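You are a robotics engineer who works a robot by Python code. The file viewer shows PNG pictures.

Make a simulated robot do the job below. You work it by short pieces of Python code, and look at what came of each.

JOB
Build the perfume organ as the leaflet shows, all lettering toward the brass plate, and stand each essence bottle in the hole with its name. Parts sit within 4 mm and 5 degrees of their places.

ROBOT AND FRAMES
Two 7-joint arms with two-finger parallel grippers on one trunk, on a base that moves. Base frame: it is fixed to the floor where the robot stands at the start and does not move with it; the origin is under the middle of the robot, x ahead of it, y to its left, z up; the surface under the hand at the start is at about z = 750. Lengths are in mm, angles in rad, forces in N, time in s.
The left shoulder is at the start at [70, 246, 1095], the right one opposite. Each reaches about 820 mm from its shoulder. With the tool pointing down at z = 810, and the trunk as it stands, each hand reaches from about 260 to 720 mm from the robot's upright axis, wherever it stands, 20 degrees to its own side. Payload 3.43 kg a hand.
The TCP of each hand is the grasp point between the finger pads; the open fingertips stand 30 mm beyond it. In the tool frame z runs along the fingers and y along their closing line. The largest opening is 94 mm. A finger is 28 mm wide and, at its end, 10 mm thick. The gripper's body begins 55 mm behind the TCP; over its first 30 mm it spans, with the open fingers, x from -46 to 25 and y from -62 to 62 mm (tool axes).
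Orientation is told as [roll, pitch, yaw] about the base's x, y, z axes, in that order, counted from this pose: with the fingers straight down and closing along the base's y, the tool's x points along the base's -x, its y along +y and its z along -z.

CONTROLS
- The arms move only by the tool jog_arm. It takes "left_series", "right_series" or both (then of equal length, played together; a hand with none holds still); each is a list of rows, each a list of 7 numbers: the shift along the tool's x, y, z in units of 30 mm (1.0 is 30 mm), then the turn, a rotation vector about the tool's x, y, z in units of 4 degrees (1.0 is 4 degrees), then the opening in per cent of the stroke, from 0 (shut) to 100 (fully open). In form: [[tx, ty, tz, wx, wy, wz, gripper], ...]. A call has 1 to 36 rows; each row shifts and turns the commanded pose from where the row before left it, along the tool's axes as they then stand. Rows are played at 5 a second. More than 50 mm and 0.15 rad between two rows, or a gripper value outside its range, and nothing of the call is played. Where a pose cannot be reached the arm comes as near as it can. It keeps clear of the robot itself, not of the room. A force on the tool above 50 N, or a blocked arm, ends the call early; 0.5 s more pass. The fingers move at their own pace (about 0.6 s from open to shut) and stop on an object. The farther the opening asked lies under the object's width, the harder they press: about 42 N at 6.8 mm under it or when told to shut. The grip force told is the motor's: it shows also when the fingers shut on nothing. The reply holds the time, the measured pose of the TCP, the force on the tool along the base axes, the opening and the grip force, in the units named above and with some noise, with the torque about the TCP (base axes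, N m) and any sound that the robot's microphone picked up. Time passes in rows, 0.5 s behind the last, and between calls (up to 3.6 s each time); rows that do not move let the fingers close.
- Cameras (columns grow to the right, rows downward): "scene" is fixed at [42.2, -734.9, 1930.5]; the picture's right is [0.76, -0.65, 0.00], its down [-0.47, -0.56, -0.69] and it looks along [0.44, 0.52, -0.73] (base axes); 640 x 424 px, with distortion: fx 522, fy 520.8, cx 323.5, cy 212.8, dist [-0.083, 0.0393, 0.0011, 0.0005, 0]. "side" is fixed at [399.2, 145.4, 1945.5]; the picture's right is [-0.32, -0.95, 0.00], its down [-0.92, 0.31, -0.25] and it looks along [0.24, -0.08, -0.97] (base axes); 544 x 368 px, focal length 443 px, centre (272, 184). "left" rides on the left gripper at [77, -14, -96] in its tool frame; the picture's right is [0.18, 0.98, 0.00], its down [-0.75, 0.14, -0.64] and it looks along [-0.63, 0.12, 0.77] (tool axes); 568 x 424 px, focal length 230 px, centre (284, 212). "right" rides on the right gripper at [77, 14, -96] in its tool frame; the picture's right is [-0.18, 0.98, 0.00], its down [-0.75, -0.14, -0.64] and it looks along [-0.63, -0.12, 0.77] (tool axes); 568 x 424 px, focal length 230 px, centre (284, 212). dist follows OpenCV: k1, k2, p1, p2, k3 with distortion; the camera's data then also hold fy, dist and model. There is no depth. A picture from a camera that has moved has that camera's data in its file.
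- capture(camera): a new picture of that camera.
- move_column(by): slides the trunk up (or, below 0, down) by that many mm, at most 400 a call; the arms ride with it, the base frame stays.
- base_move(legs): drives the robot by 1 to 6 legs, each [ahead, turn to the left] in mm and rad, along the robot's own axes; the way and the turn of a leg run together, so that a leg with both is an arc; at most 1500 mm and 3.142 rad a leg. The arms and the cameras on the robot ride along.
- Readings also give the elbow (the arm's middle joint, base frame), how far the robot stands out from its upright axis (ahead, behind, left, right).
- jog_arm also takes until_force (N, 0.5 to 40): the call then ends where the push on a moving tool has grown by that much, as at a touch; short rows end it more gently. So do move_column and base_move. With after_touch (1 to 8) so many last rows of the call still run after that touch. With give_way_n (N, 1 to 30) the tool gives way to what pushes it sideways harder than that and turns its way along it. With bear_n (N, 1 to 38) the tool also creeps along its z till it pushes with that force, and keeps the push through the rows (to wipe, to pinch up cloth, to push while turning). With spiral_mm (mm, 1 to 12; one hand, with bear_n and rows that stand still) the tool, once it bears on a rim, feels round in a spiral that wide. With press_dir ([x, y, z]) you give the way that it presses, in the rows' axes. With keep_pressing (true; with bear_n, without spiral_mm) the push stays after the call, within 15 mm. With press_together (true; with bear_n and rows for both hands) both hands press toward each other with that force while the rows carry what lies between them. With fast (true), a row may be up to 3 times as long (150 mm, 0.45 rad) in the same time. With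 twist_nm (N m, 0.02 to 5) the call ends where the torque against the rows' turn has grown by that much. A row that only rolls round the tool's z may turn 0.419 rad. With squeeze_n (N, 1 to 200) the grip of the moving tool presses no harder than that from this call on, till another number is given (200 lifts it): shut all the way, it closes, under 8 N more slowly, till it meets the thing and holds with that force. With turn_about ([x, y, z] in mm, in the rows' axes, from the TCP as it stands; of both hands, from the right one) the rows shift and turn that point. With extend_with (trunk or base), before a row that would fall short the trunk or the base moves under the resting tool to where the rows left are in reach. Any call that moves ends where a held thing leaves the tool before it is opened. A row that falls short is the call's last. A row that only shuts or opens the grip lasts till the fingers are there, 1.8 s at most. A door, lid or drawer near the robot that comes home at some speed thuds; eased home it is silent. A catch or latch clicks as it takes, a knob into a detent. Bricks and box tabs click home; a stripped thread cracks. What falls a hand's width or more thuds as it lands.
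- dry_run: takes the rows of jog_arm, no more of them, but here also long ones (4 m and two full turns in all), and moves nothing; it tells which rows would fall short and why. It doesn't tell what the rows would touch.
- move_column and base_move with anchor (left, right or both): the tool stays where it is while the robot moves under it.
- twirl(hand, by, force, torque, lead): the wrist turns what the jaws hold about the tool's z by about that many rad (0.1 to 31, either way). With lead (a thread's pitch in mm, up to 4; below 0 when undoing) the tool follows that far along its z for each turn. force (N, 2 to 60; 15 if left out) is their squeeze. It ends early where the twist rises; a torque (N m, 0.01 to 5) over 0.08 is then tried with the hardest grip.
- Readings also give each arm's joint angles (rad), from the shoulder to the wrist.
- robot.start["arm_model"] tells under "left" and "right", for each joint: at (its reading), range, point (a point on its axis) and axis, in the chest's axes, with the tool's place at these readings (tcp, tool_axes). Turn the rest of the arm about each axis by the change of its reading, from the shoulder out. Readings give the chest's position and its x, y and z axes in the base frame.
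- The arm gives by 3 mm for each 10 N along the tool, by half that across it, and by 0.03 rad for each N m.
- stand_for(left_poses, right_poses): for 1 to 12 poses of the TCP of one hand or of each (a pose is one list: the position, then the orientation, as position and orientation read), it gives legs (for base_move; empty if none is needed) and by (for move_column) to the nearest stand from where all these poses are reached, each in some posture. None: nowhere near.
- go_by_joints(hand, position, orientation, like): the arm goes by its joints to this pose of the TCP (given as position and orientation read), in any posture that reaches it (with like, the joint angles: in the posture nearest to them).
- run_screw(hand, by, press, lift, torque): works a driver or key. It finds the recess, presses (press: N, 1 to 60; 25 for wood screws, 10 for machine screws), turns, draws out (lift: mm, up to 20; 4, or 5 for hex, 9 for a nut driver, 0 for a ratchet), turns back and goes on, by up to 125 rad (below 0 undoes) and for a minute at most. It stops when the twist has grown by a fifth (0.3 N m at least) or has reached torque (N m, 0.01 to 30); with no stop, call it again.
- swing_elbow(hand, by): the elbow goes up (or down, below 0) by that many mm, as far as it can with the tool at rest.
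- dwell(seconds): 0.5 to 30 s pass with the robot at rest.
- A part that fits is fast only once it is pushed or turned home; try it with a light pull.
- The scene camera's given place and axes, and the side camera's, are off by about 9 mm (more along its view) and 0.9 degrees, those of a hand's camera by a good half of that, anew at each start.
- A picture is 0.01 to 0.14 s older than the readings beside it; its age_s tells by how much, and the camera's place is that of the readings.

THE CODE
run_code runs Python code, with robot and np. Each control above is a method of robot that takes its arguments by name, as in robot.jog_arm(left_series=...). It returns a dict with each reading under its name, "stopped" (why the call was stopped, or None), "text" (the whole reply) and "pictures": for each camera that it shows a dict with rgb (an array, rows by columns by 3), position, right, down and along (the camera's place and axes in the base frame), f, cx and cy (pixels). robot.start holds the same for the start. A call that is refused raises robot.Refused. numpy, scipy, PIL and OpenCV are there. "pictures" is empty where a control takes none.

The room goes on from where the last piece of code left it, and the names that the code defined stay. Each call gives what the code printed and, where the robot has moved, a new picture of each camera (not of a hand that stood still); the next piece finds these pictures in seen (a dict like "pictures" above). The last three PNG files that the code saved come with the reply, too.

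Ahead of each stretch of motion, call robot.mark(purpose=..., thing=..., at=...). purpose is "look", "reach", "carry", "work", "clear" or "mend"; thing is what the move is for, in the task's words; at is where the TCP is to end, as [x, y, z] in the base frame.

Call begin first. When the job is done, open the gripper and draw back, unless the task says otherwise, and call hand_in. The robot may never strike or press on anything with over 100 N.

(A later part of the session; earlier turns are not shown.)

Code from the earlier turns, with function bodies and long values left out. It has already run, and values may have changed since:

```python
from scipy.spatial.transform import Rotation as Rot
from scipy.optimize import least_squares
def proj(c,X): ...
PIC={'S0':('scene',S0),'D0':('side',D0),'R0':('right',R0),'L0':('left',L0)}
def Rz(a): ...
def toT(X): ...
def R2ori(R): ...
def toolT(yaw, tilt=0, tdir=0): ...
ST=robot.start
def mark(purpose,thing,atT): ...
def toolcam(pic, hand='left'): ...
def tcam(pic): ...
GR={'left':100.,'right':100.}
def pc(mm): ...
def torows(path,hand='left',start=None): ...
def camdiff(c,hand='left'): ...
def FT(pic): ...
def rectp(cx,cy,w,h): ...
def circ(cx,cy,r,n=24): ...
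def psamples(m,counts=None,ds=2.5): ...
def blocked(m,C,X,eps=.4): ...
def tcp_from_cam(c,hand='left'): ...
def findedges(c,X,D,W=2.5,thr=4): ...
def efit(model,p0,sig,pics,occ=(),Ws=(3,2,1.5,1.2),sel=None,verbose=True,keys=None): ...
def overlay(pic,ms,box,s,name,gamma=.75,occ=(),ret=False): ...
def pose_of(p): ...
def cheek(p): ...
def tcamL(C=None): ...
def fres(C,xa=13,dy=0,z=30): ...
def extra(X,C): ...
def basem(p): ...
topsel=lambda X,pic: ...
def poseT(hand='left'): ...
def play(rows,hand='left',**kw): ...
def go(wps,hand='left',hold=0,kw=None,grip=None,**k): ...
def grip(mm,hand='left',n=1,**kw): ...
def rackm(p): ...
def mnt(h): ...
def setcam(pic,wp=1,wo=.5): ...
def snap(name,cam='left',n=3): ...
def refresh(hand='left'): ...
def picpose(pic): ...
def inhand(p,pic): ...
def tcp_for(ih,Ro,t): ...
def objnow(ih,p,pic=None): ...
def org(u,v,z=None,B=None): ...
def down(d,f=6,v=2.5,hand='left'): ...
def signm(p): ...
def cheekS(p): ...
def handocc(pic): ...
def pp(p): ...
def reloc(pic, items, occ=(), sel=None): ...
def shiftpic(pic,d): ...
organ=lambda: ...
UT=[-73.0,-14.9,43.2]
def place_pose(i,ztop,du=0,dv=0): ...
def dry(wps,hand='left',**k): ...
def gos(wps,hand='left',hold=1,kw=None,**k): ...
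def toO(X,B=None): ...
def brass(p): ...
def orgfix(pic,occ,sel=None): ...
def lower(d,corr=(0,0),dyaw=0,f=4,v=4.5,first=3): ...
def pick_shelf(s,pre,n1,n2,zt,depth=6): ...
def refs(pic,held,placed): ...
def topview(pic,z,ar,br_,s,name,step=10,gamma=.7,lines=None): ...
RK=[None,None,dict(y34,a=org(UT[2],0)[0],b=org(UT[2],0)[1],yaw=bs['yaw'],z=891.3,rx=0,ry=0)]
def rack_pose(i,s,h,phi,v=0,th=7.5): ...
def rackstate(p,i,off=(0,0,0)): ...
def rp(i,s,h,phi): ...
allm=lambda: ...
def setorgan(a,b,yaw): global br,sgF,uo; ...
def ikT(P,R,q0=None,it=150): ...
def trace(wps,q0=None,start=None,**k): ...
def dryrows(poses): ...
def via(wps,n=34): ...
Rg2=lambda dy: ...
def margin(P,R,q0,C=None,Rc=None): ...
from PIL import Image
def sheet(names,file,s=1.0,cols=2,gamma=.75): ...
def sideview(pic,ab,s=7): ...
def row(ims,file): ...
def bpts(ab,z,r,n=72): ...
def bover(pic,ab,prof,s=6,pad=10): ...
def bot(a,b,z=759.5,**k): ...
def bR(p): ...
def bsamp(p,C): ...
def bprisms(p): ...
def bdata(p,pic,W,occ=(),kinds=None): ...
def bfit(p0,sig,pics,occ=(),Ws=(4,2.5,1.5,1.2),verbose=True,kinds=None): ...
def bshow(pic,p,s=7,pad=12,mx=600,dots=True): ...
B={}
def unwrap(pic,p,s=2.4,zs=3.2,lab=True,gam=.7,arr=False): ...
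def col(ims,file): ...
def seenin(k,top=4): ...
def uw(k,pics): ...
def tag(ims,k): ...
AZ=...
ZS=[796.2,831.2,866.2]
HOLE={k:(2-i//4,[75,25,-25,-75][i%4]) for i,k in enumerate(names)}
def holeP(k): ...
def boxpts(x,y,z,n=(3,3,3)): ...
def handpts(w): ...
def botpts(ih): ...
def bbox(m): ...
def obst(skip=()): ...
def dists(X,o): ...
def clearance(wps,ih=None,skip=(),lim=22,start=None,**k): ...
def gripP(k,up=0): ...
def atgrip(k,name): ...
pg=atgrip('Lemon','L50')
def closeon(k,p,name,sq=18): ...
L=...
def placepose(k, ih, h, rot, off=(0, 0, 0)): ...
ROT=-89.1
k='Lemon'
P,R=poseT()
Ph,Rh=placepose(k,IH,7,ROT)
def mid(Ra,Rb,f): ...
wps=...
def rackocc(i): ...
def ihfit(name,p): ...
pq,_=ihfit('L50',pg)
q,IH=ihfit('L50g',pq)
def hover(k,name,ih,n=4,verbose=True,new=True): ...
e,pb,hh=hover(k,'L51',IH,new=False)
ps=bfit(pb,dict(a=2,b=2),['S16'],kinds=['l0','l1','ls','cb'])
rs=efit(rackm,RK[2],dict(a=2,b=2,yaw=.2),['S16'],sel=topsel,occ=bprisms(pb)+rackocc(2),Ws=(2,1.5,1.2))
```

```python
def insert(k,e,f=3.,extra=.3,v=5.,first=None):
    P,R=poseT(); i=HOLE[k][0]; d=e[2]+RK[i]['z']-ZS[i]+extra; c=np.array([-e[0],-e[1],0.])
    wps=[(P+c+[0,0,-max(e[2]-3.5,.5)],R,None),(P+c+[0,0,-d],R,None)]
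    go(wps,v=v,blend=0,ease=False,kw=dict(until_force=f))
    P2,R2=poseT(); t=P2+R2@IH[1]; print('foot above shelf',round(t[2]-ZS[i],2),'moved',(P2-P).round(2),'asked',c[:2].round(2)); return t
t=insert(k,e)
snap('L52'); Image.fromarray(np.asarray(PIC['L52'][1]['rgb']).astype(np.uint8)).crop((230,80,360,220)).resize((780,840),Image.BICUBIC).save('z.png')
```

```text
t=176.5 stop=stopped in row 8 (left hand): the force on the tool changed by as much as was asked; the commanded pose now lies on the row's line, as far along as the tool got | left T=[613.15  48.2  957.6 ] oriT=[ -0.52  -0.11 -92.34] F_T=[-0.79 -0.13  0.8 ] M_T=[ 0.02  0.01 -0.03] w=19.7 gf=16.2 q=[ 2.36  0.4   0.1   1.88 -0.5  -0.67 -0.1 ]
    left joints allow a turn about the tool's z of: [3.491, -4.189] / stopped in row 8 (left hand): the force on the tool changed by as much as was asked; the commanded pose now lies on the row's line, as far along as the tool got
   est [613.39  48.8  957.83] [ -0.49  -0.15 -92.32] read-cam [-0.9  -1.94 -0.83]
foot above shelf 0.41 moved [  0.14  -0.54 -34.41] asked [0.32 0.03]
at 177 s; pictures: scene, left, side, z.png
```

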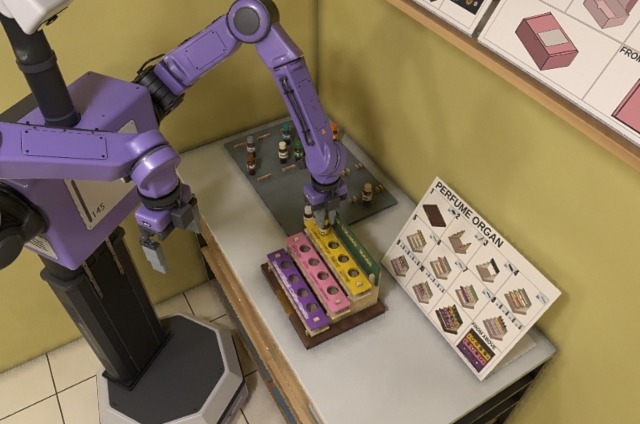

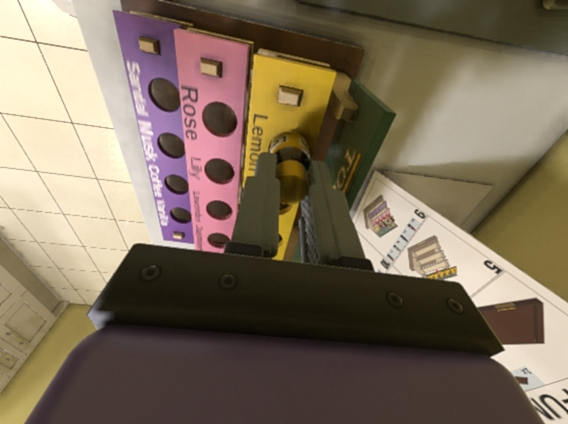

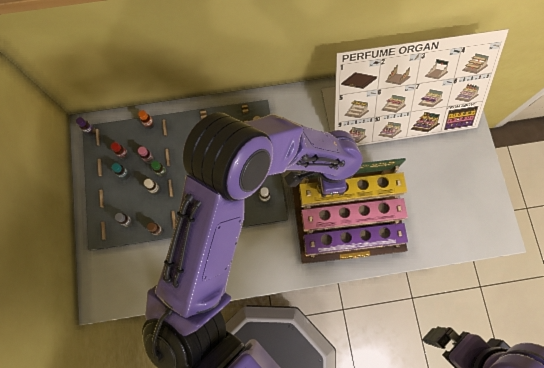

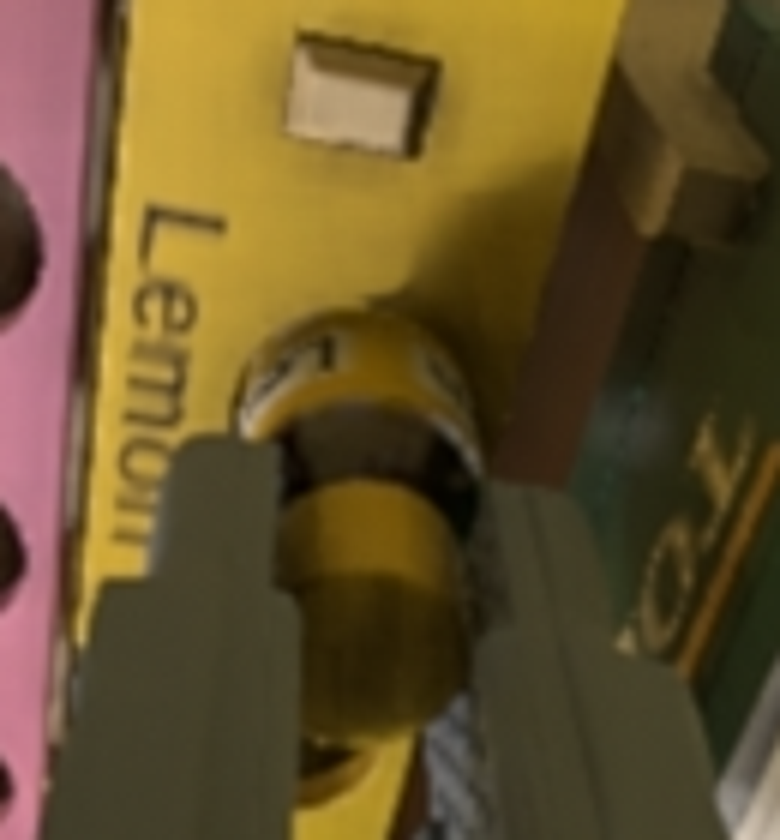

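```python
def release(k,t,w=32,up=50):
    P,R=poseT(); B[k]=bot(*holeP(k)[:2],ZS[HOLE[k][0]])
    mark('clear',k+' bottle',P+[0,0,up]); dz=R.T@[0,0,1.]/30
    play([[0,0,0,0,0,0,pc(w)],[*(dz*4),0,0,0,pc(w)],[*(dz*16),0,0,0,pc(w)],[*(dz*(up-20)),0,0,0,pc(w+3)]],squeeze_n=200)
release('Lemon',t)
snap('L53'); Image.fromarray(np.asarray(PIC['L53'][1]['rgb']).astype(np.uint8)).crop((220,60,380,220)).resize((640,640),Image.BICUBIC).save('z.png')
bfit(B['Lemon'],dict(a=1,b=1,z=1,rx=1,ry=1),['L53'],kinds=['top','cs','cb','l1','ls','l0'])
k='Orange'; P,R=poseT(); Rg=toolT(-86)
wps=[(P+[3,10,25],R,38),([740,260,1010],mid(R,Rg,.5),40),(gripP(k,85)+[-8,-8,0],Rg,40),(gripP(k,35),Rg,40),(gripP(k),Rg,40)]
clearance(wps,v=36,blend=18,lim=35); dry(wps,v=36,blend=18); trace(wps)
```

```text
t=178.3 stop=None | left T=[ 613.5    49.07 1006.1 ] oriT=[ -0.52  -0.11 -92.34] F_T=[-0.59 -0.1   0.5 ] M_T=[ 0.02 -0.03 -0.02] w=34.6 gf=0.0 q=[ 2.51  0.41  0.09  1.92 -0.43 -0.79 -0.1 ]
    left joints allow a turn about the tool's z of: [3.491, -3.665]
   est [ 613.17   49.25 1006.14] [ -0.52  -0.13 -92.34] read-cam [ 1.13 -0.55 -0.18]
a=612.97(0.30) b=50.60(0.43) z=867.15(1.01) rx=0.12(0.49) ry=0.23(0.27) | [('L53', 88, 0.14)]
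rows 20 near: {'Orange': (8.5, 21.8), 'wallB': (24.2, 21.8), 'Lemon': (31.7, 0.0), 'sign': (34.2, 0.0)}
dry 20 every row is in reach
  worst 0.03 q [ 2.96  1.86 -0.    0.75 -1.22 -1.44 -0.96] elbow [ 581.  497. 1157.] wrist [ 896.  486. 1044.]
at 178 s; pictures: scene, left, side, z.png
```

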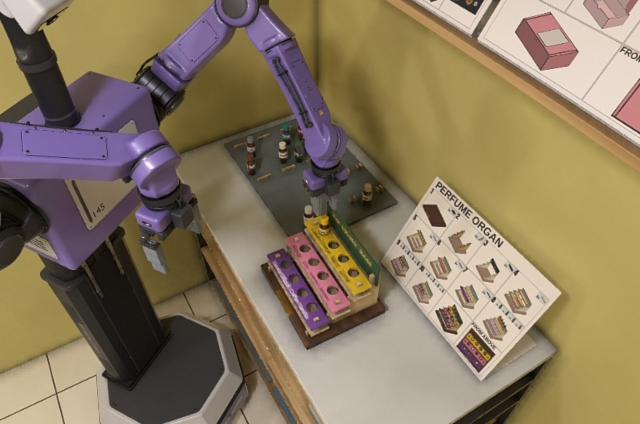

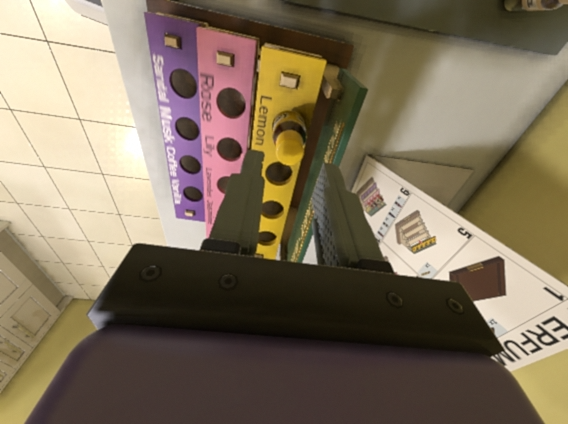

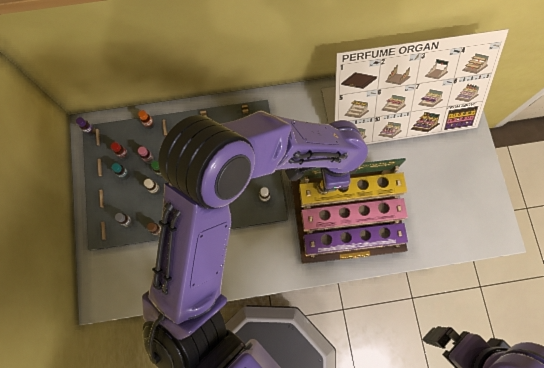

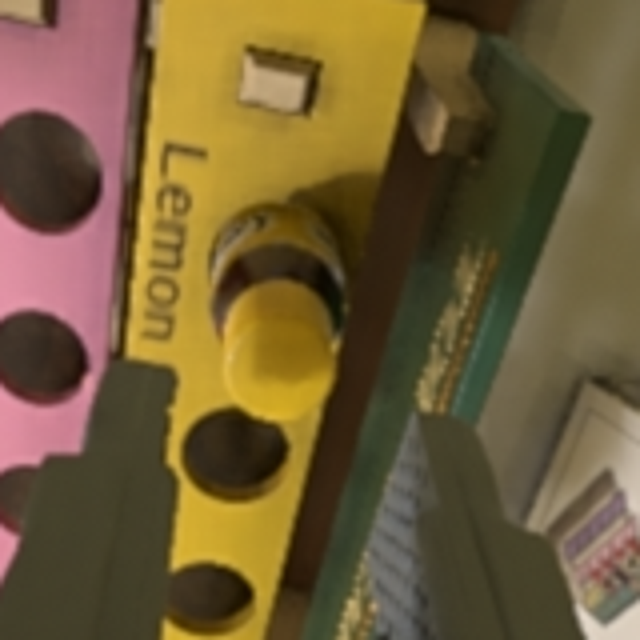

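```python
mark('reach','Orange bottle',gripP(k))
gos(wps,v=36,blend=18,hold=1)
def atgrip(k,name):
    snap(name); P,R=poseT()
    occ=[m for k2,p in B.items() if k2!=k and np.hypot(p['a']-B[k]['a'],p['b']-B[k]['b'])<130 for m in bprisms(p)]
    p=bfit(B[k],dict(a=2,b=2),[name],occ=occ,Ws=(6,4,2.5,1.5,1.2))
    P,R=picpose(name); print('cap top in tool',(R.T@(np.array([p['a'],p['b'],p['z']+p['H']])-P)).round(2),'tool tilt',np.degrees(R[:2,2]).round(2))
    a=bshow(name,p,mx=400); u=unwrap(name,p); o=Image.new('RGB',(max(a.width,u.width),a.height+u.height)); o.paste(a,(0,0)); o.paste(u,(0,a.height)); o.save('o.png')
    return p
pg=atgrip(k,'L54')
print('elbow',toT(np.array(ST['left_elbow'])))
L=[]
for k2 in ('Rose','Jasmine','Mint','Lime'): L+=tag(uw(k2,['L54']),k2)
col(L,'a.png')
```

```text
dry 20 every row is in reach
t=183.1 stop=None | left T=[906.55 484.98 853.  ] oriT=[  0.23  -0.17 -86.21] F_T=[-0.87 -0.25 -0.4 ] M_T=[-0.    0.01  0.01] w=39.8 gf=0.0 q=[ 1.54  1.28  0.24  0.62  0.05 -1.11 -1.36]
    left joints allow a turn about the tool's z of: [1.745, -4.538]
   est [906.7  485.29 853.06] [  0.18  -0.13 -86.19] read-cam [-0.46 -1.13 -0.14]
a=907.05(0.08) b=484.34(0.09) | [('L54', 116, 0.22)]
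cap top in tool [-0.94  0.24 14.67] tool tilt [ 0.19 -0.12]
elbow [ 621.84  430.02 1216.  ]
at 183 s; pictures: scene, left, side, o.png, a.png
```

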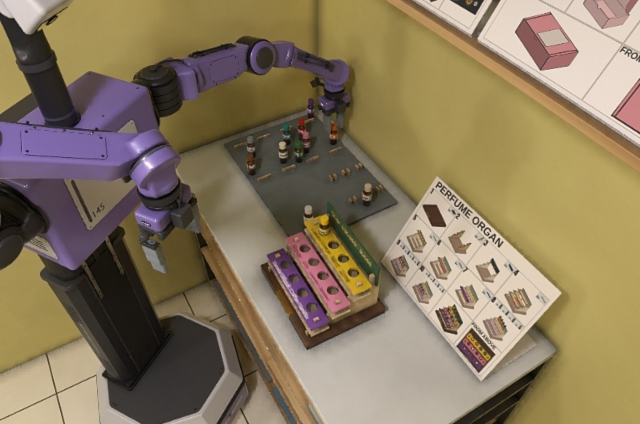

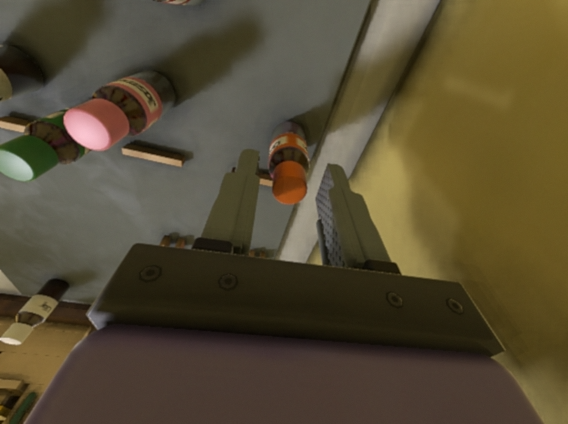

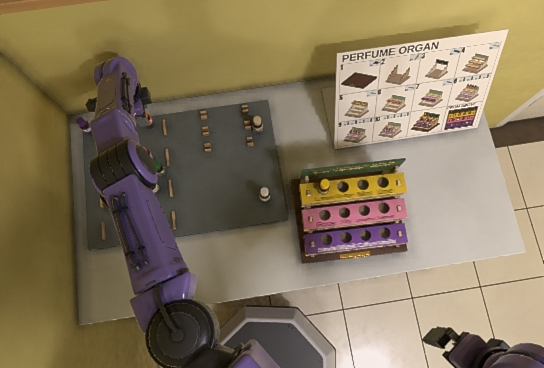

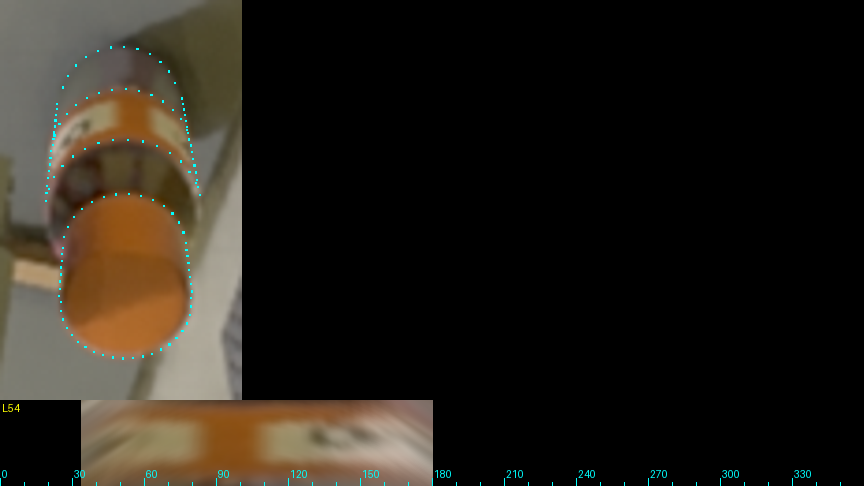

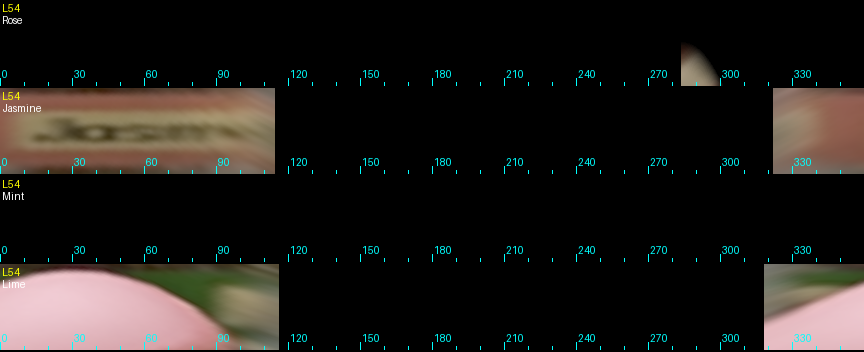

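```python
def closeon(k,p,name,sq=18):
    P,R=picpose(name); e=R.T@(np.array([p['a'],p['b'],p['z']+p['H']])-P)
    dx=e[0] if abs(e[0])>2.5 else 0; dy=e[1] if abs(e[1])>1.0 else 0
    play([[dx*.8/30,dy*.8/30,0,0,0,0,pc(30)]]+([[0,0,0,0,0,0,pc(26)]] if dy or dx else [])+[[0,0,0,0,0,0,0]],squeeze_n=sq)
    assert 18<ST['left_grip_width']<22.5,'grip'
    snap(name+'g'); return ihfit(name+'g',p)
def rotfor(az): return (177.9-az+90)%180-90
def carry(k,ih,rot,vias,off=(.4,.3,0),lift=(0,0,60),top=62,v=34,h=7,run=True):
    P,R=poseT(); Ph,Rh=placepose(k,ih,h,rot,off); print('hover',Ph,np.degrees(R2ori(Rh)))
    wps=[(P+lift,R,None)]+[(p,mid(R,Rh,f),None) for p,f in vias]+[(Ph+[-2,3,top],Rh,None),(Ph+[0,0,min(25,top*.45)],Rh,None),(Ph,Rh,None)]
    clearance(wps,ih,skip=[k],v=v,blend=18)
    if not run: dry(wps,v=v,blend=18); return wps
    mark('carry',k+' bottle',placepose(k,ih,-25.6,rot)[0]); gos(wps,v=v,blend=18,hold=1); return wps
q,IH=closeon(k,pg,'L54'); AZ[k]=186
vias=[([860,420,985],.2),([760,240,1050],.6),([655,65,1075],.95)]
carry(k,IH,rotfor(AZ[k]),vias,lift=(-4,0,60),top=72,run=False)
```

```text
t=184.8 stop=None | left T=[906.81 485.22 852.9 ] oriT=[  0.23  -0.17 -86.21] F_T=[-0.29 -0.66  1.3 ] M_T=[-0.01 -0.01  0.  ] w=19.8 gf=16.1 q=[ 1.53  1.28  0.24  0.62  0.05 -1.11 -1.36]
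    left joints allow a turn about the tool's z of: [1.745, -4.538]
   est [906.93 485.55 852.95] [  0.19  -0.16 -86.19] read-cam [-0.38 -1.1  -0.14]
a=907.05(0.23) b=484.53(0.27) rx=-0.31(0.27) ry=0.17(0.29) | [('L54g', 64, 0.21)]
in hand: bottom [-0.76 -0.25 93.45] axis [0.13 0.37] cap top [-0.58  0.26 14.55]
hover [610.89   0.08 992.25] [  0.37   0.13 -94.29]
rows 24 near: {'rack2': (7.0, 24.0), 'sign': (18.5, 22.2), 'Lemon': (20.3, 22.0)}
dry 24 every row is in reach
at 185 s; pictures: scene, left, side
```

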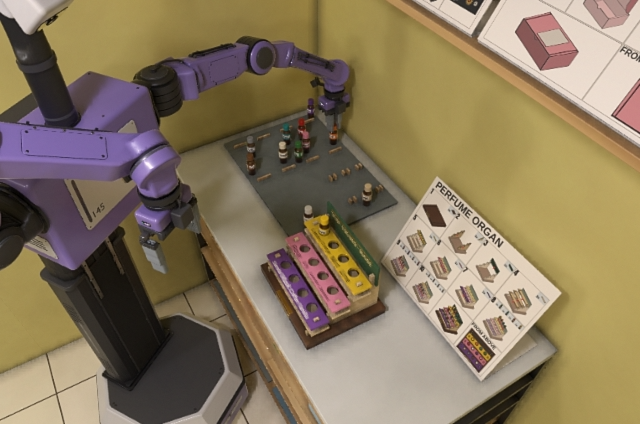

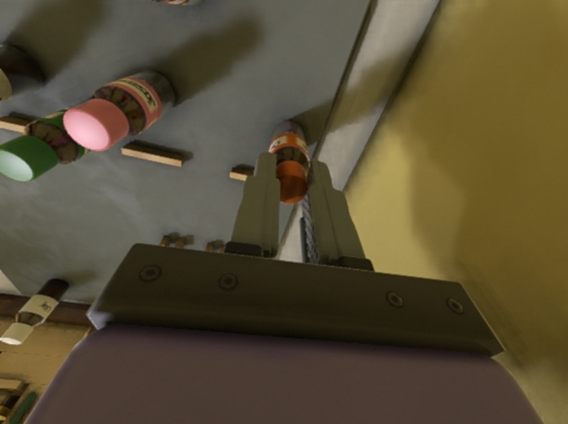

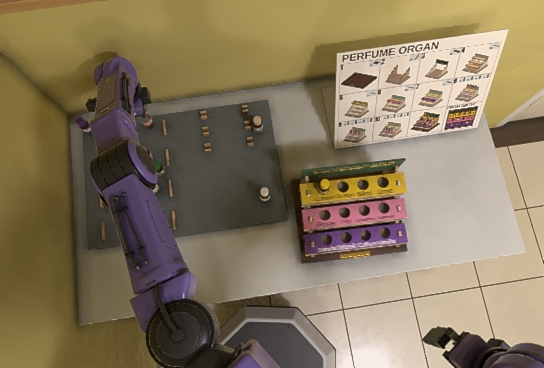

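```python
carry(k,IH,rotfor(AZ[k]),vias,lift=(-4,0,60),top=72)
e,pb,hh=hover(k,'L55',IH); print(e)
```

```text
hover [610.89   0.08 992.25] [  0.37   0.13 -94.29]
rows 24 near: {'rack2': (7.0, 24.0), 'sign': (18.5, 22.2), 'Lemon': (20.3, 22.0)}
dry 24 every row is in reach
t=190.1 stop=None | left T=[613.95  -2.19 992.5 ] oriT=[  0.4    0.4  -94.06] F_T=[-1.07  0.32 -0.1 ] M_T=[ 0.02 -0.01  0.02] w=19.8 gf=15.8 q=[ 2.37  0.01 -0.05  1.74  0.22 -0.74 -0.54]
    left joints allow a turn about the tool's z of: [3.491, -1.92]
   est [613.69  -1.75 992.49] [  0.4    0.41 -94.  ] read-cam [ 0.77 -1.5   0.04]
a=614.08(0.18) b=-1.97(0.20) rx=0.28(0.22) ry=0.13(0.28) | [('L55', 68, 0.25)]
a=605.22(0.10) b=-25.81(0.17) yaw=-2.20(0.11) | [('L55', 89, 0.16)]
bottle-pred [-0.01 -0.11  0.  ] tilt 0.28 0.13 | hole-known [ 1.46 -0.27  0.  ] [ 2.11 -0.04  0.  ] | BOTTOM-HOLE [ 1.83 -0.91  7.24] local [ 0.54 -1.04]
[ 1.19 -0.98  7.24]
at 190 s; pictures: scene, left, side, o.png
```

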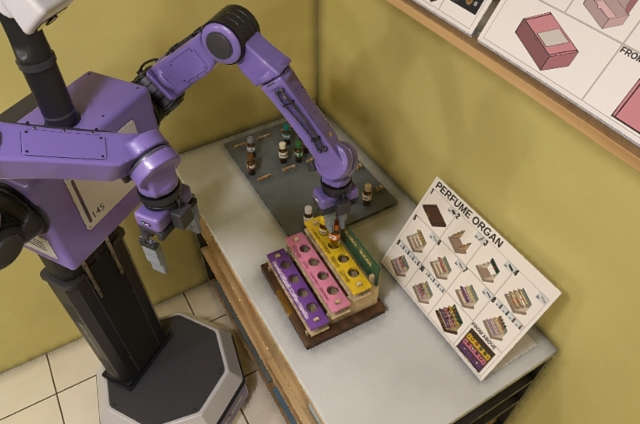

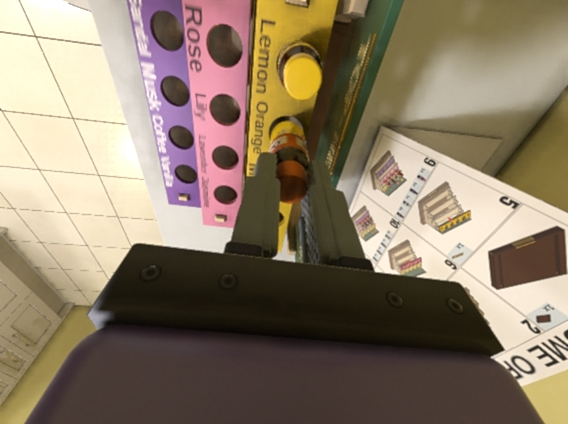

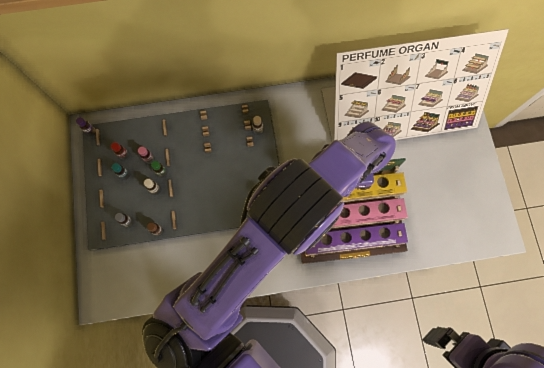

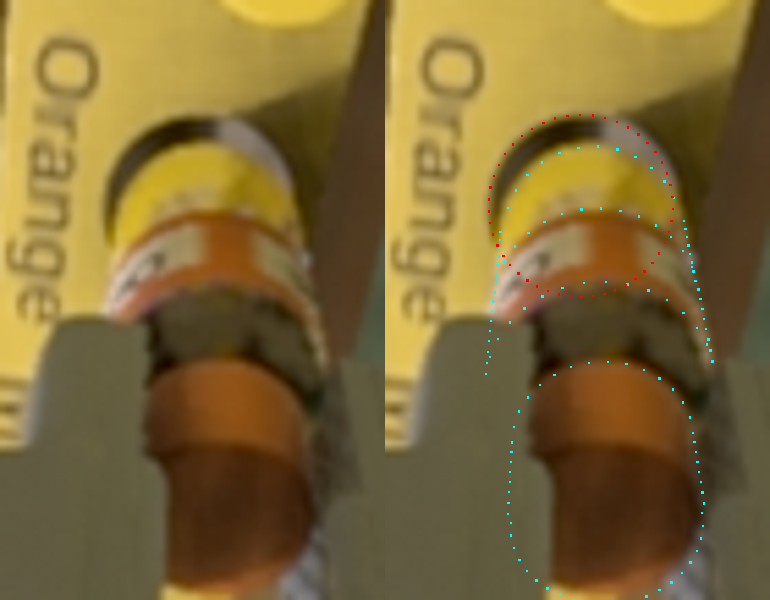

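```python
t=insert(k,e)
snap('L56'); Image.fromarray(np.asarray(PIC['L56'][1]['rgb']).astype(np.uint8)).crop((230,80,360,220)).resize((520,560),Image.BICUBIC).save('z.png')
```

```text
t=192.4 stop=stopped in row 7 (left hand): the force on the tool changed by as much as was asked; the commanded pose now lies on the row's line, as far along as the tool got | left T=[611.38  -0.8  960.3 ] oriT=[  0.34   0.46 -94.06] F_T=[-0.46 -0.28  0.4 ] M_T=[-0.02  0.02  0.01] w=19.8 gf=16.0 q=[ 2.29  0.01 -0.04  1.72  0.2  -0.67 -0.56]
    left joints allow a turn about the tool's z of: [3.316, -2.269] / stopped in row 7 (left hand): the force on the tool changed by as much as was asked; the commanded pose now lies on the row's line, as far along as the tool got
   est [611.37  -0.72 960.63] [  0.3    0.44 -94.01] read-cam [-0.   -0.26 -1.13]
foot above shelf 0.98 moved [ -2.32   1.03 -31.86] asked [-1.19  0.98]
at 192 s; pictures: scene, left, side, z.png
```

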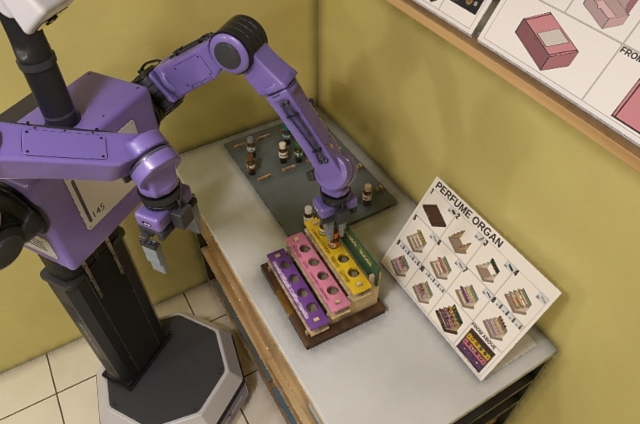

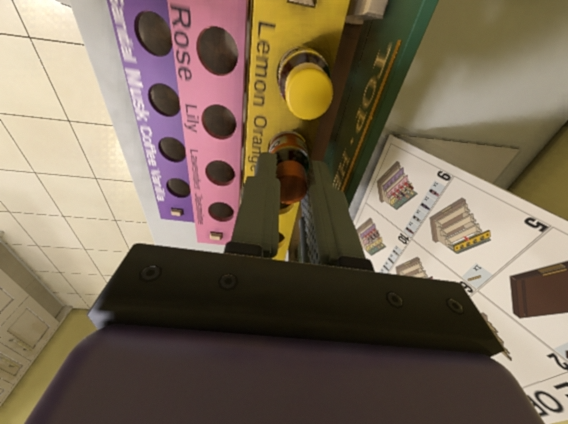

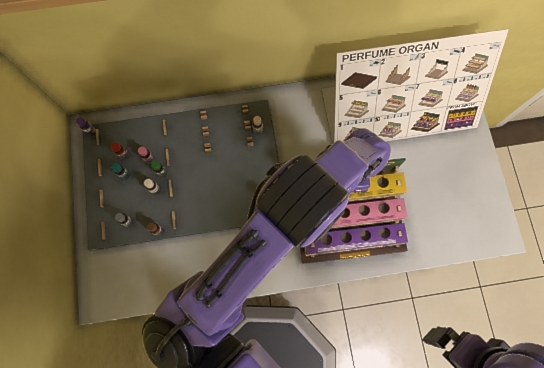

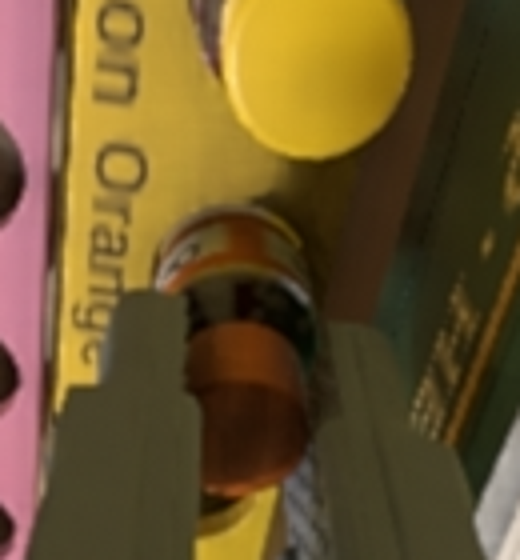

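```python
def reach(k,Rg,vias,up=85,v=36,run=True,first=(3,10,25),lim=25):
    P,R=poseT()
    wps=([(P+first,R,38)] if first is not None else [])+[(p,mid(R,Rg,f),40) for p,f in vias]+[(gripP(k,up)+[-4,-8,0],Rg,40),(gripP(k,35),Rg,40),(gripP(k),Rg,40)]
    clearance(wps,v=v,blend=18,lim=lim)
    if not run: dry(wps,v=v,blend=18); return wps
    mark('reach',k+' bottle',gripP(k)); gos(wps,v=v,blend=18,hold=1); print('elbow',toT(np.array(ST['left_elbow']))); return wps
release(k,t)
k='Mint'
reach(k,toolT(-50),[([700,250,1010],.5)])
pg=atgrip(k,'L57')
L=[]
for k2 in ('Rose','Jasmine','Vanilla','Lime','Musk','Coffee'): L+=tag(uw(k2,['L57']),k2)
col(L,'a.png')
```

```text
t=194.2 stop=None | left T=[ 612.13    0.14 1010.5 ] oriT=[  0.34   0.46 -93.95] F_T=[-0.09  1.1   0.7 ] M_T=[-0.03 -0.01 -0.01] w=34.4 gf=0.1 q=[ 2.43  0.02 -0.04  1.76  0.22 -0.78 -0.52]
    left joints allow a turn about the tool's z of: [3.491, -1.92]
   est [ 612.41    0.26 1010.27] [  0.36   0.43 -93.97] read-cam [-0.93 -0.35  0.73]
rows 22 near: {'Mint': (8.5, 23.8), 'Rose': (15.3, 23.8)}
dry 22 every row is in reach
t=199.1 stop=None | left T=[767.94 565.27 849.5 ] oriT=[ -0.34   0.11 -50.23] F_T=[-0.79 -0.13  0.4 ] M_T=[0.01 0.   0.  ] w=39.6 gf=0.1 q=[ 2.54  1.16 -1.07  1.39  0.43 -0.63 -1.35]
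    left joints allow a turn about the tool's z of: [1.92, -4.712]
   est [767.55 565.34 849.6 ] [ -0.38   0.04 -50.27] read-cam [ 1.29 -0.05 -0.43]
elbow [ 605.84  457.72 1313.2 ]
a=767.50(0.11) b=566.84(0.09) | [('L57', 110, 0.28)]
cap top in tool [ 1.18  1.   11.2 ] tool tilt [-0.32 -0.21]
at 199 s; pictures: scene, left, side, o.png, a.png
```

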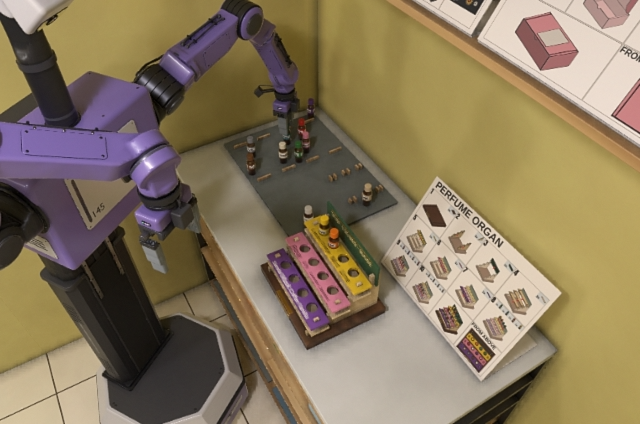

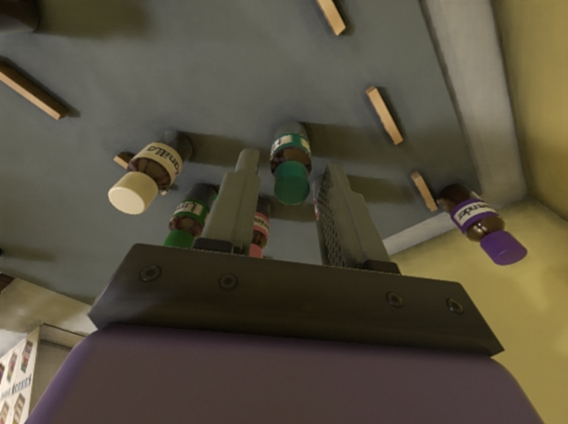

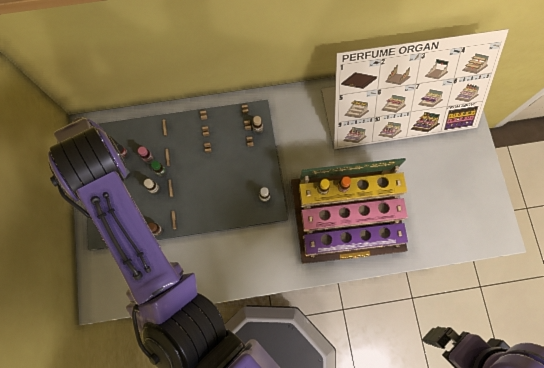

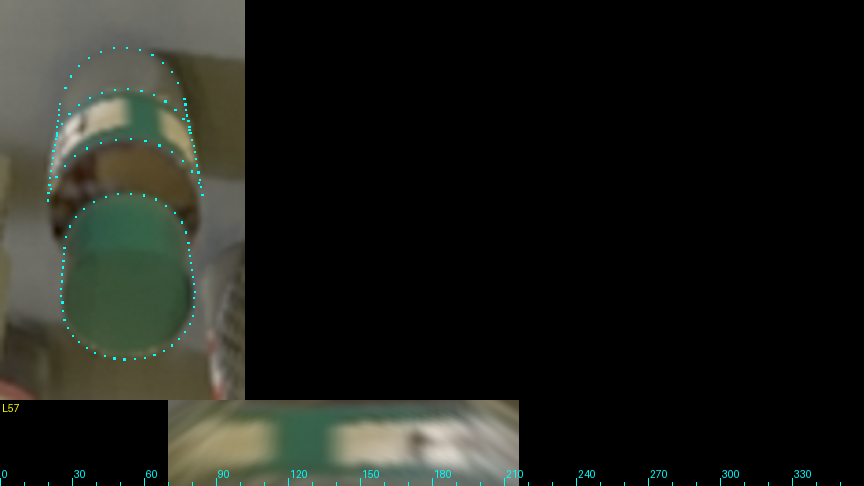

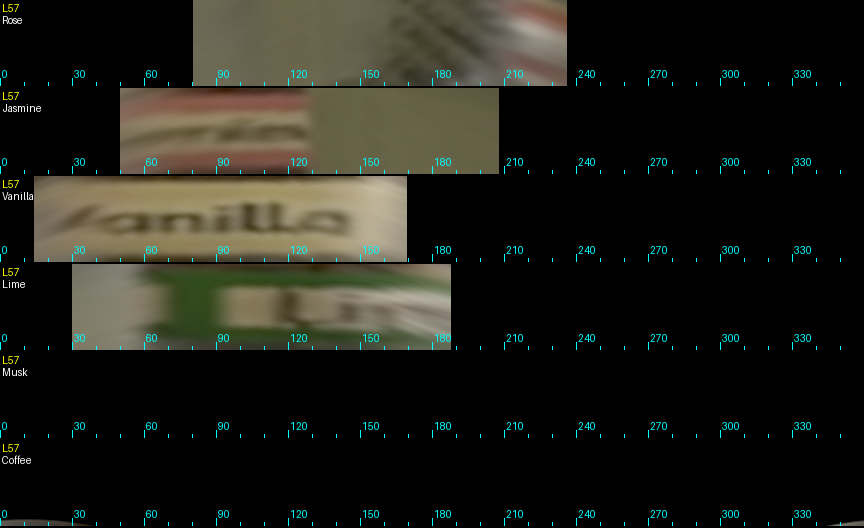

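```python
q,IH=closeon(k,pg,'L57'); AZ[k]=217
vias=[([750,470,1005],.2),([710,220,1060],.65),([645,20,1075],.95)]
w_=carry(k,IH,rotfor(AZ[k]),vias,lift=(0,0,105),top=72,run=False)
def mind(wps,ih,skip,**kk):
    import io,contextlib,ast
    b=io.StringIO()
    with contextlib.redirect_stdout(b): clearance(wps,ih,skip=skip,**kk)
    return ast.literal_eval(b.getvalue().split('near:')[1].strip())
nr=mind(w_,IH,[k],v=34,blend=18)
if all(v[0]>12 for n,v in nr.items() if not n.startswith('rack')):
    carry(k,IH,rotfor(AZ[k]),vias,lift=(0,0,105),top=72)
    e,pb,hh=hover(k,'L58',IH); print(e)
```

```text
t=200.9 stop=None | left T=[767.77 565.65 849.6 ] oriT=[ -0.46   0.11 -50.23] F_T=[ 0.02 -0.1   0.4 ] M_T=[ 0.01  0.02 -0.04] w=19.6 gf=15.9 q=[ 2.54  1.16 -1.08  1.39  0.43 -0.63 -1.35]
    left joints allow a turn about the tool's z of: [1.92, -4.712]
   est [767.38 565.69 849.7 ] [ -0.48   0.04 -50.28] read-cam [ 1.3   0.02 -0.41]
a=768.41(0.40) b=566.33(0.27) rx=0.25(0.33) ry=-0.87(0.47) | [('L57g', 58, 0.1)]
in hand: bottom [-0.23  1.95 90.18] axis [ 0.41 -1.3 ] cap top [ 0.33  0.16 11.31]
hover [609.49 -50.87 989.  ] [ -1.3    0.41 -89.39]
rows 27 near: {'rack2': (7.0, 27.0), 'sign': (18.9, 25.2), 'Orange': (20.1, 25.0), 'Rose': (20.4, 0.0)}
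dry 27 every row is in reach
hover [609.49 -50.87 989.  ] [ -1.3    0.41 -89.39]
rows 27 near: {'rack2': (7.0, 27.0), 'sign': (18.9, 25.2), 'Orange': (20.1, 25.0), 'Rose': (20.4, 0.0)}
dry 27 every row is in reach
t=206.6 stop=None | left T=[612.23 -52.09 986.1 ] oriT=[ -0.86   0.8  -89.08] F_T=[0.1  0.02 0.3 ] M_T=[-0.02 -0.    0.02] w=19.6 gf=16.3 q=[ 2.24 -0.19 -0.16  1.52  0.59 -0.91 -0.56]
    left joints allow a turn about the tool's z of: [3.491, -1.222]
   est [612.53 -52.38 986.36] [ -0.87   0.71 -88.96] read-cam [-1.15  1.09 -0.98]
a=612.64(0.18) b=-51.16(0.24) rx=0.41(0.25) ry=-0.42(0.27) | [('L58', 69, 0.3)]
a=604.87(0.06) b=-24.17(0.13) yaw=-2.15(0.09) | [('L58', 93, 0.11)]
bottle-pred [-0.46  0.32  0.  ] tilt 0.41 -0.42 | hole-known [1.02 1.38 0.  ] [1.25 1.37 0.  ] | BOTTOM-HOLE [ 2.63 -1.78  4.36] local [ 2.26 -1.4 ]
[ 2.45 -1.59  4.36]
at 207 s; pictures: scene, left, side, o.png
```

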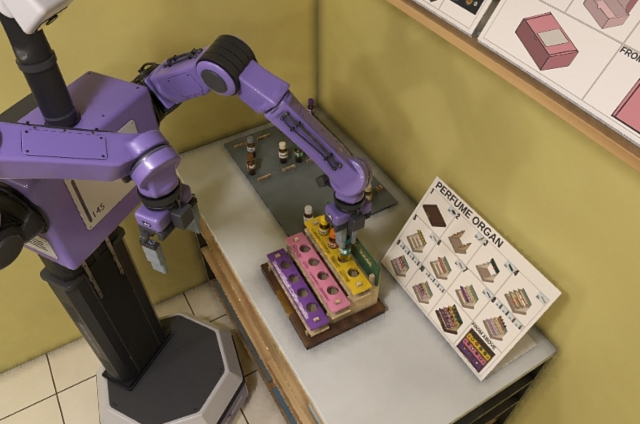

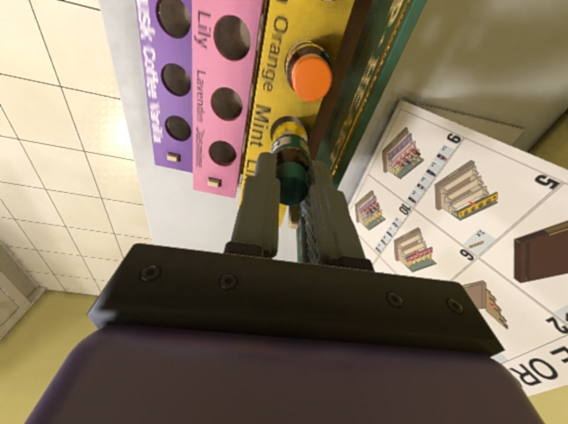

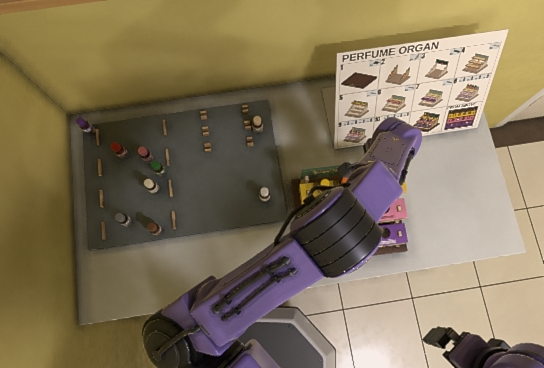

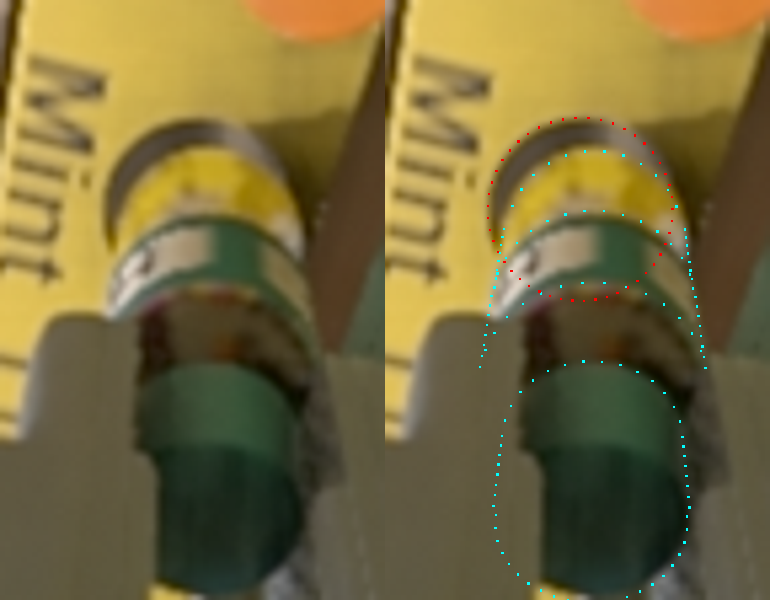

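```python
def insert(k,e,f=3.,extra=0.,gain=.85):
    P,R=poseT(); i=HOLE[k][0]; d=e[2]+RK[i]['z']-ZS[i]+extra; c=-gain*np.array([e[0],e[1],0.])
    d1=min(3.,max(e[2]-4,.5)); d2=min(4.,max(e[2]-d1-1,2.5)); n=int(np.ceil((d-d1-d2)/5)); st=[c+[0,0,-d1],[0,0,-d2]]+[[0,0,-(d-d1-d2)/n]]*n
    play([[*(R.T@np.array(s,float)/30),0,0,0,GR['left']] for s in st],until_force=f)
    P2,R2=poseT(); t=P2+R2@IH[1]; print('foot above shelf',round(t[2]-ZS[i],2),'moved',(P2-P).round(2),'asked',c[:2].round(2)); return t
t=insert(k,e)
def crop(name,box=(230,80,360,220),s=4,file='z.png'):
    snap(name); Image.fromarray((255*(np.asarray(PIC[name][1]['rgb'])/255.)**.75).astype(np.uint8)).crop(box).resize((int((box[2]-box[0])*s),int((box[3]-box[1])*s)),Image.BICUBIC).save(file)
crop('L59')
```

```text
t=209.2 stop=stopped in row 8 (left hand): the force on the tool changed by as much as was asked; the commanded pose now lies on the row's line, as far along as the tool got | left T=[609.27 -52.6  957.5 ] oriT=[ -0.86   0.8  -89.08] F_T=[ 0.18  0.13 -0.6 ] M_T=[-0.03  0.    0.  ] w=19.6 gf=16.2 q=[ 2.17 -0.18 -0.15  1.51  0.58 -0.84 -0.58]
    left joints allow a turn about the tool's z of: [3.491, -1.396] / stopped in row 8 (left hand): the force on the tool changed by as much as was asked; the commanded pose now lies on the row's line, as far along as the tool got
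   est [609.37 -52.1  957.28] [ -0.9    0.71 -89.02] read-cam [-0.34 -1.53  0.64]
foot above shelf 0.88 moved [ -3.16   0.28 -29.08] asked [-2.08  1.35]
at 209 s; pictures: scene, left, side, z.png
```

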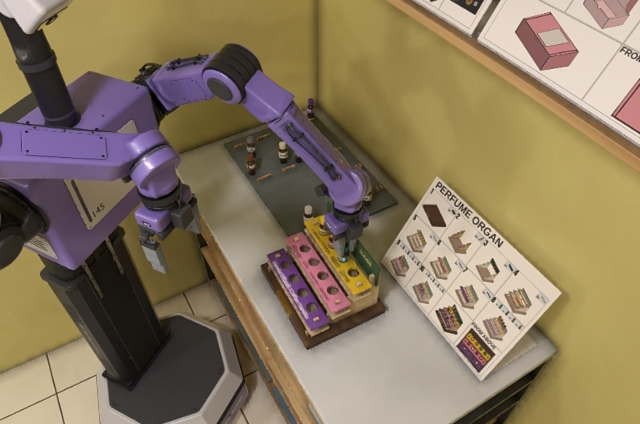

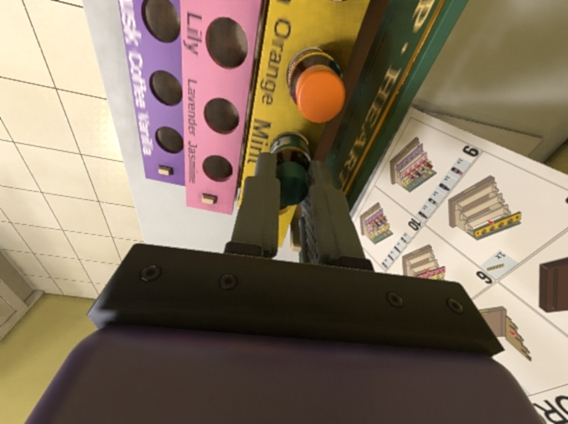

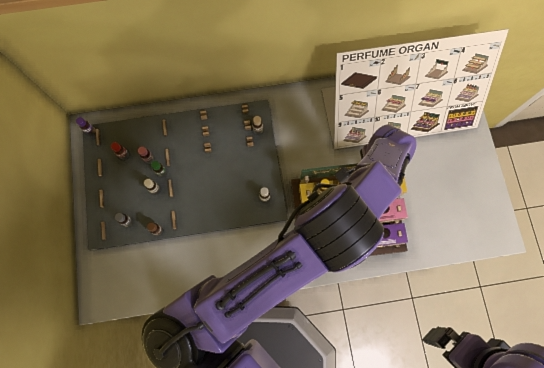

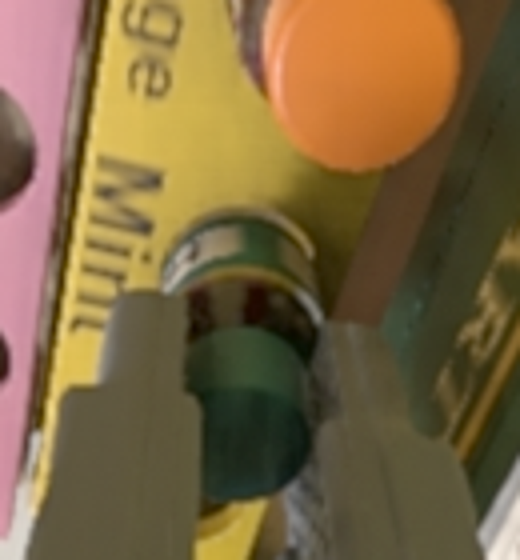

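```python
def reach(k,Rg,vias,up=85,v=36,run=True,first=(3,10,25),lim=25,w=40):
    P,R=poseT()
    wps=([(P+first,R,min(38,w))] if first is not None else [])+[(p,mid(R,Rg,f),w) for p,f in vias]+[(gripP(k,up)+[-3,-6,0],Rg,w),(gripP(k,40),Rg,w),(gripP(k),Rg,w)]
    nr=mind(wps,None,[],v=v,blend=18,lim=lim); print(nr)
    if not run: dry(wps,v=v,blend=18); return wps
    assert all(x[0]>5 for x in nr.values()),'tight'
    mark('reach',k+' bottle',gripP(k)); gos(wps,v=v,blend=18,hold=1); print('elbow',toT(np.array(ST['left_elbow']))); return wps
release(k,t)
k='Lime'; B[k]=bot(758.1,463.4); GH=92.5
reach(k,toolT(-100),[([690,170,1015],.5)],w=36,first=(5,15,25))
pg=atgrip(k,'L60')
L=[]
for k2 in ('Rose','Jasmine','Coffee','Lily'): L+=tag(uw(k2,['L60']),k2)
col(L,'a.png')
```

```text
t=210.8 stop=None | left T=[ 608.58  -51.5  1008.2 ] oriT=[ -0.8    0.57 -89.42] F_T=[-0.06 -0.21  0.4 ] M_T=[-0.   -0.03  0.01] w=34.6 gf=0.1 q=[ 2.3  -0.18 -0.14  1.55  0.58 -0.93 -0.54]
    left joints allow a turn about the tool's z of: [3.491, -1.047]
   est [ 609.29  -51.14 1007.96] [ -0.78   0.56 -89.42] read-cam [-2.43 -1.17  0.79]
{'Lime': (7.4, 19.5), 'Vanilla': (9.6, 21.8), 'Jasmine': (14.1, 21.8)}
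dry 20 every row is in reach
t=215.5 stop=None | left T=[755.96 463.8  849.2 ] oriT=[ -0.4   -0.17 -99.79] F_T=[-0.01 -0.51  0.9 ] M_T=[ 0.02 -0.01  0.02] w=35.8 gf=0.2 q=[ 2.58  1.06 -0.9   1.62 -0.01 -0.45 -1.8 ]
    left joints allow a turn about the tool's z of: [1.571, -5.585]
   est [756.14 464.24 849.76] [ -0.38  -0.2  -99.81] read-cam [-0.6  -1.42 -1.9 ]
elbow [ 606.92  432.44 1340.  ]
a=758.58(0.08) b=463.73(0.12) | [('L60', 106, 0.21)]
cap top in tool [-0.05  2.57 11.34] tool tilt [-0.41 -0.13]
at 215 s; pictures: scene, left, side, o.png, a.png
```

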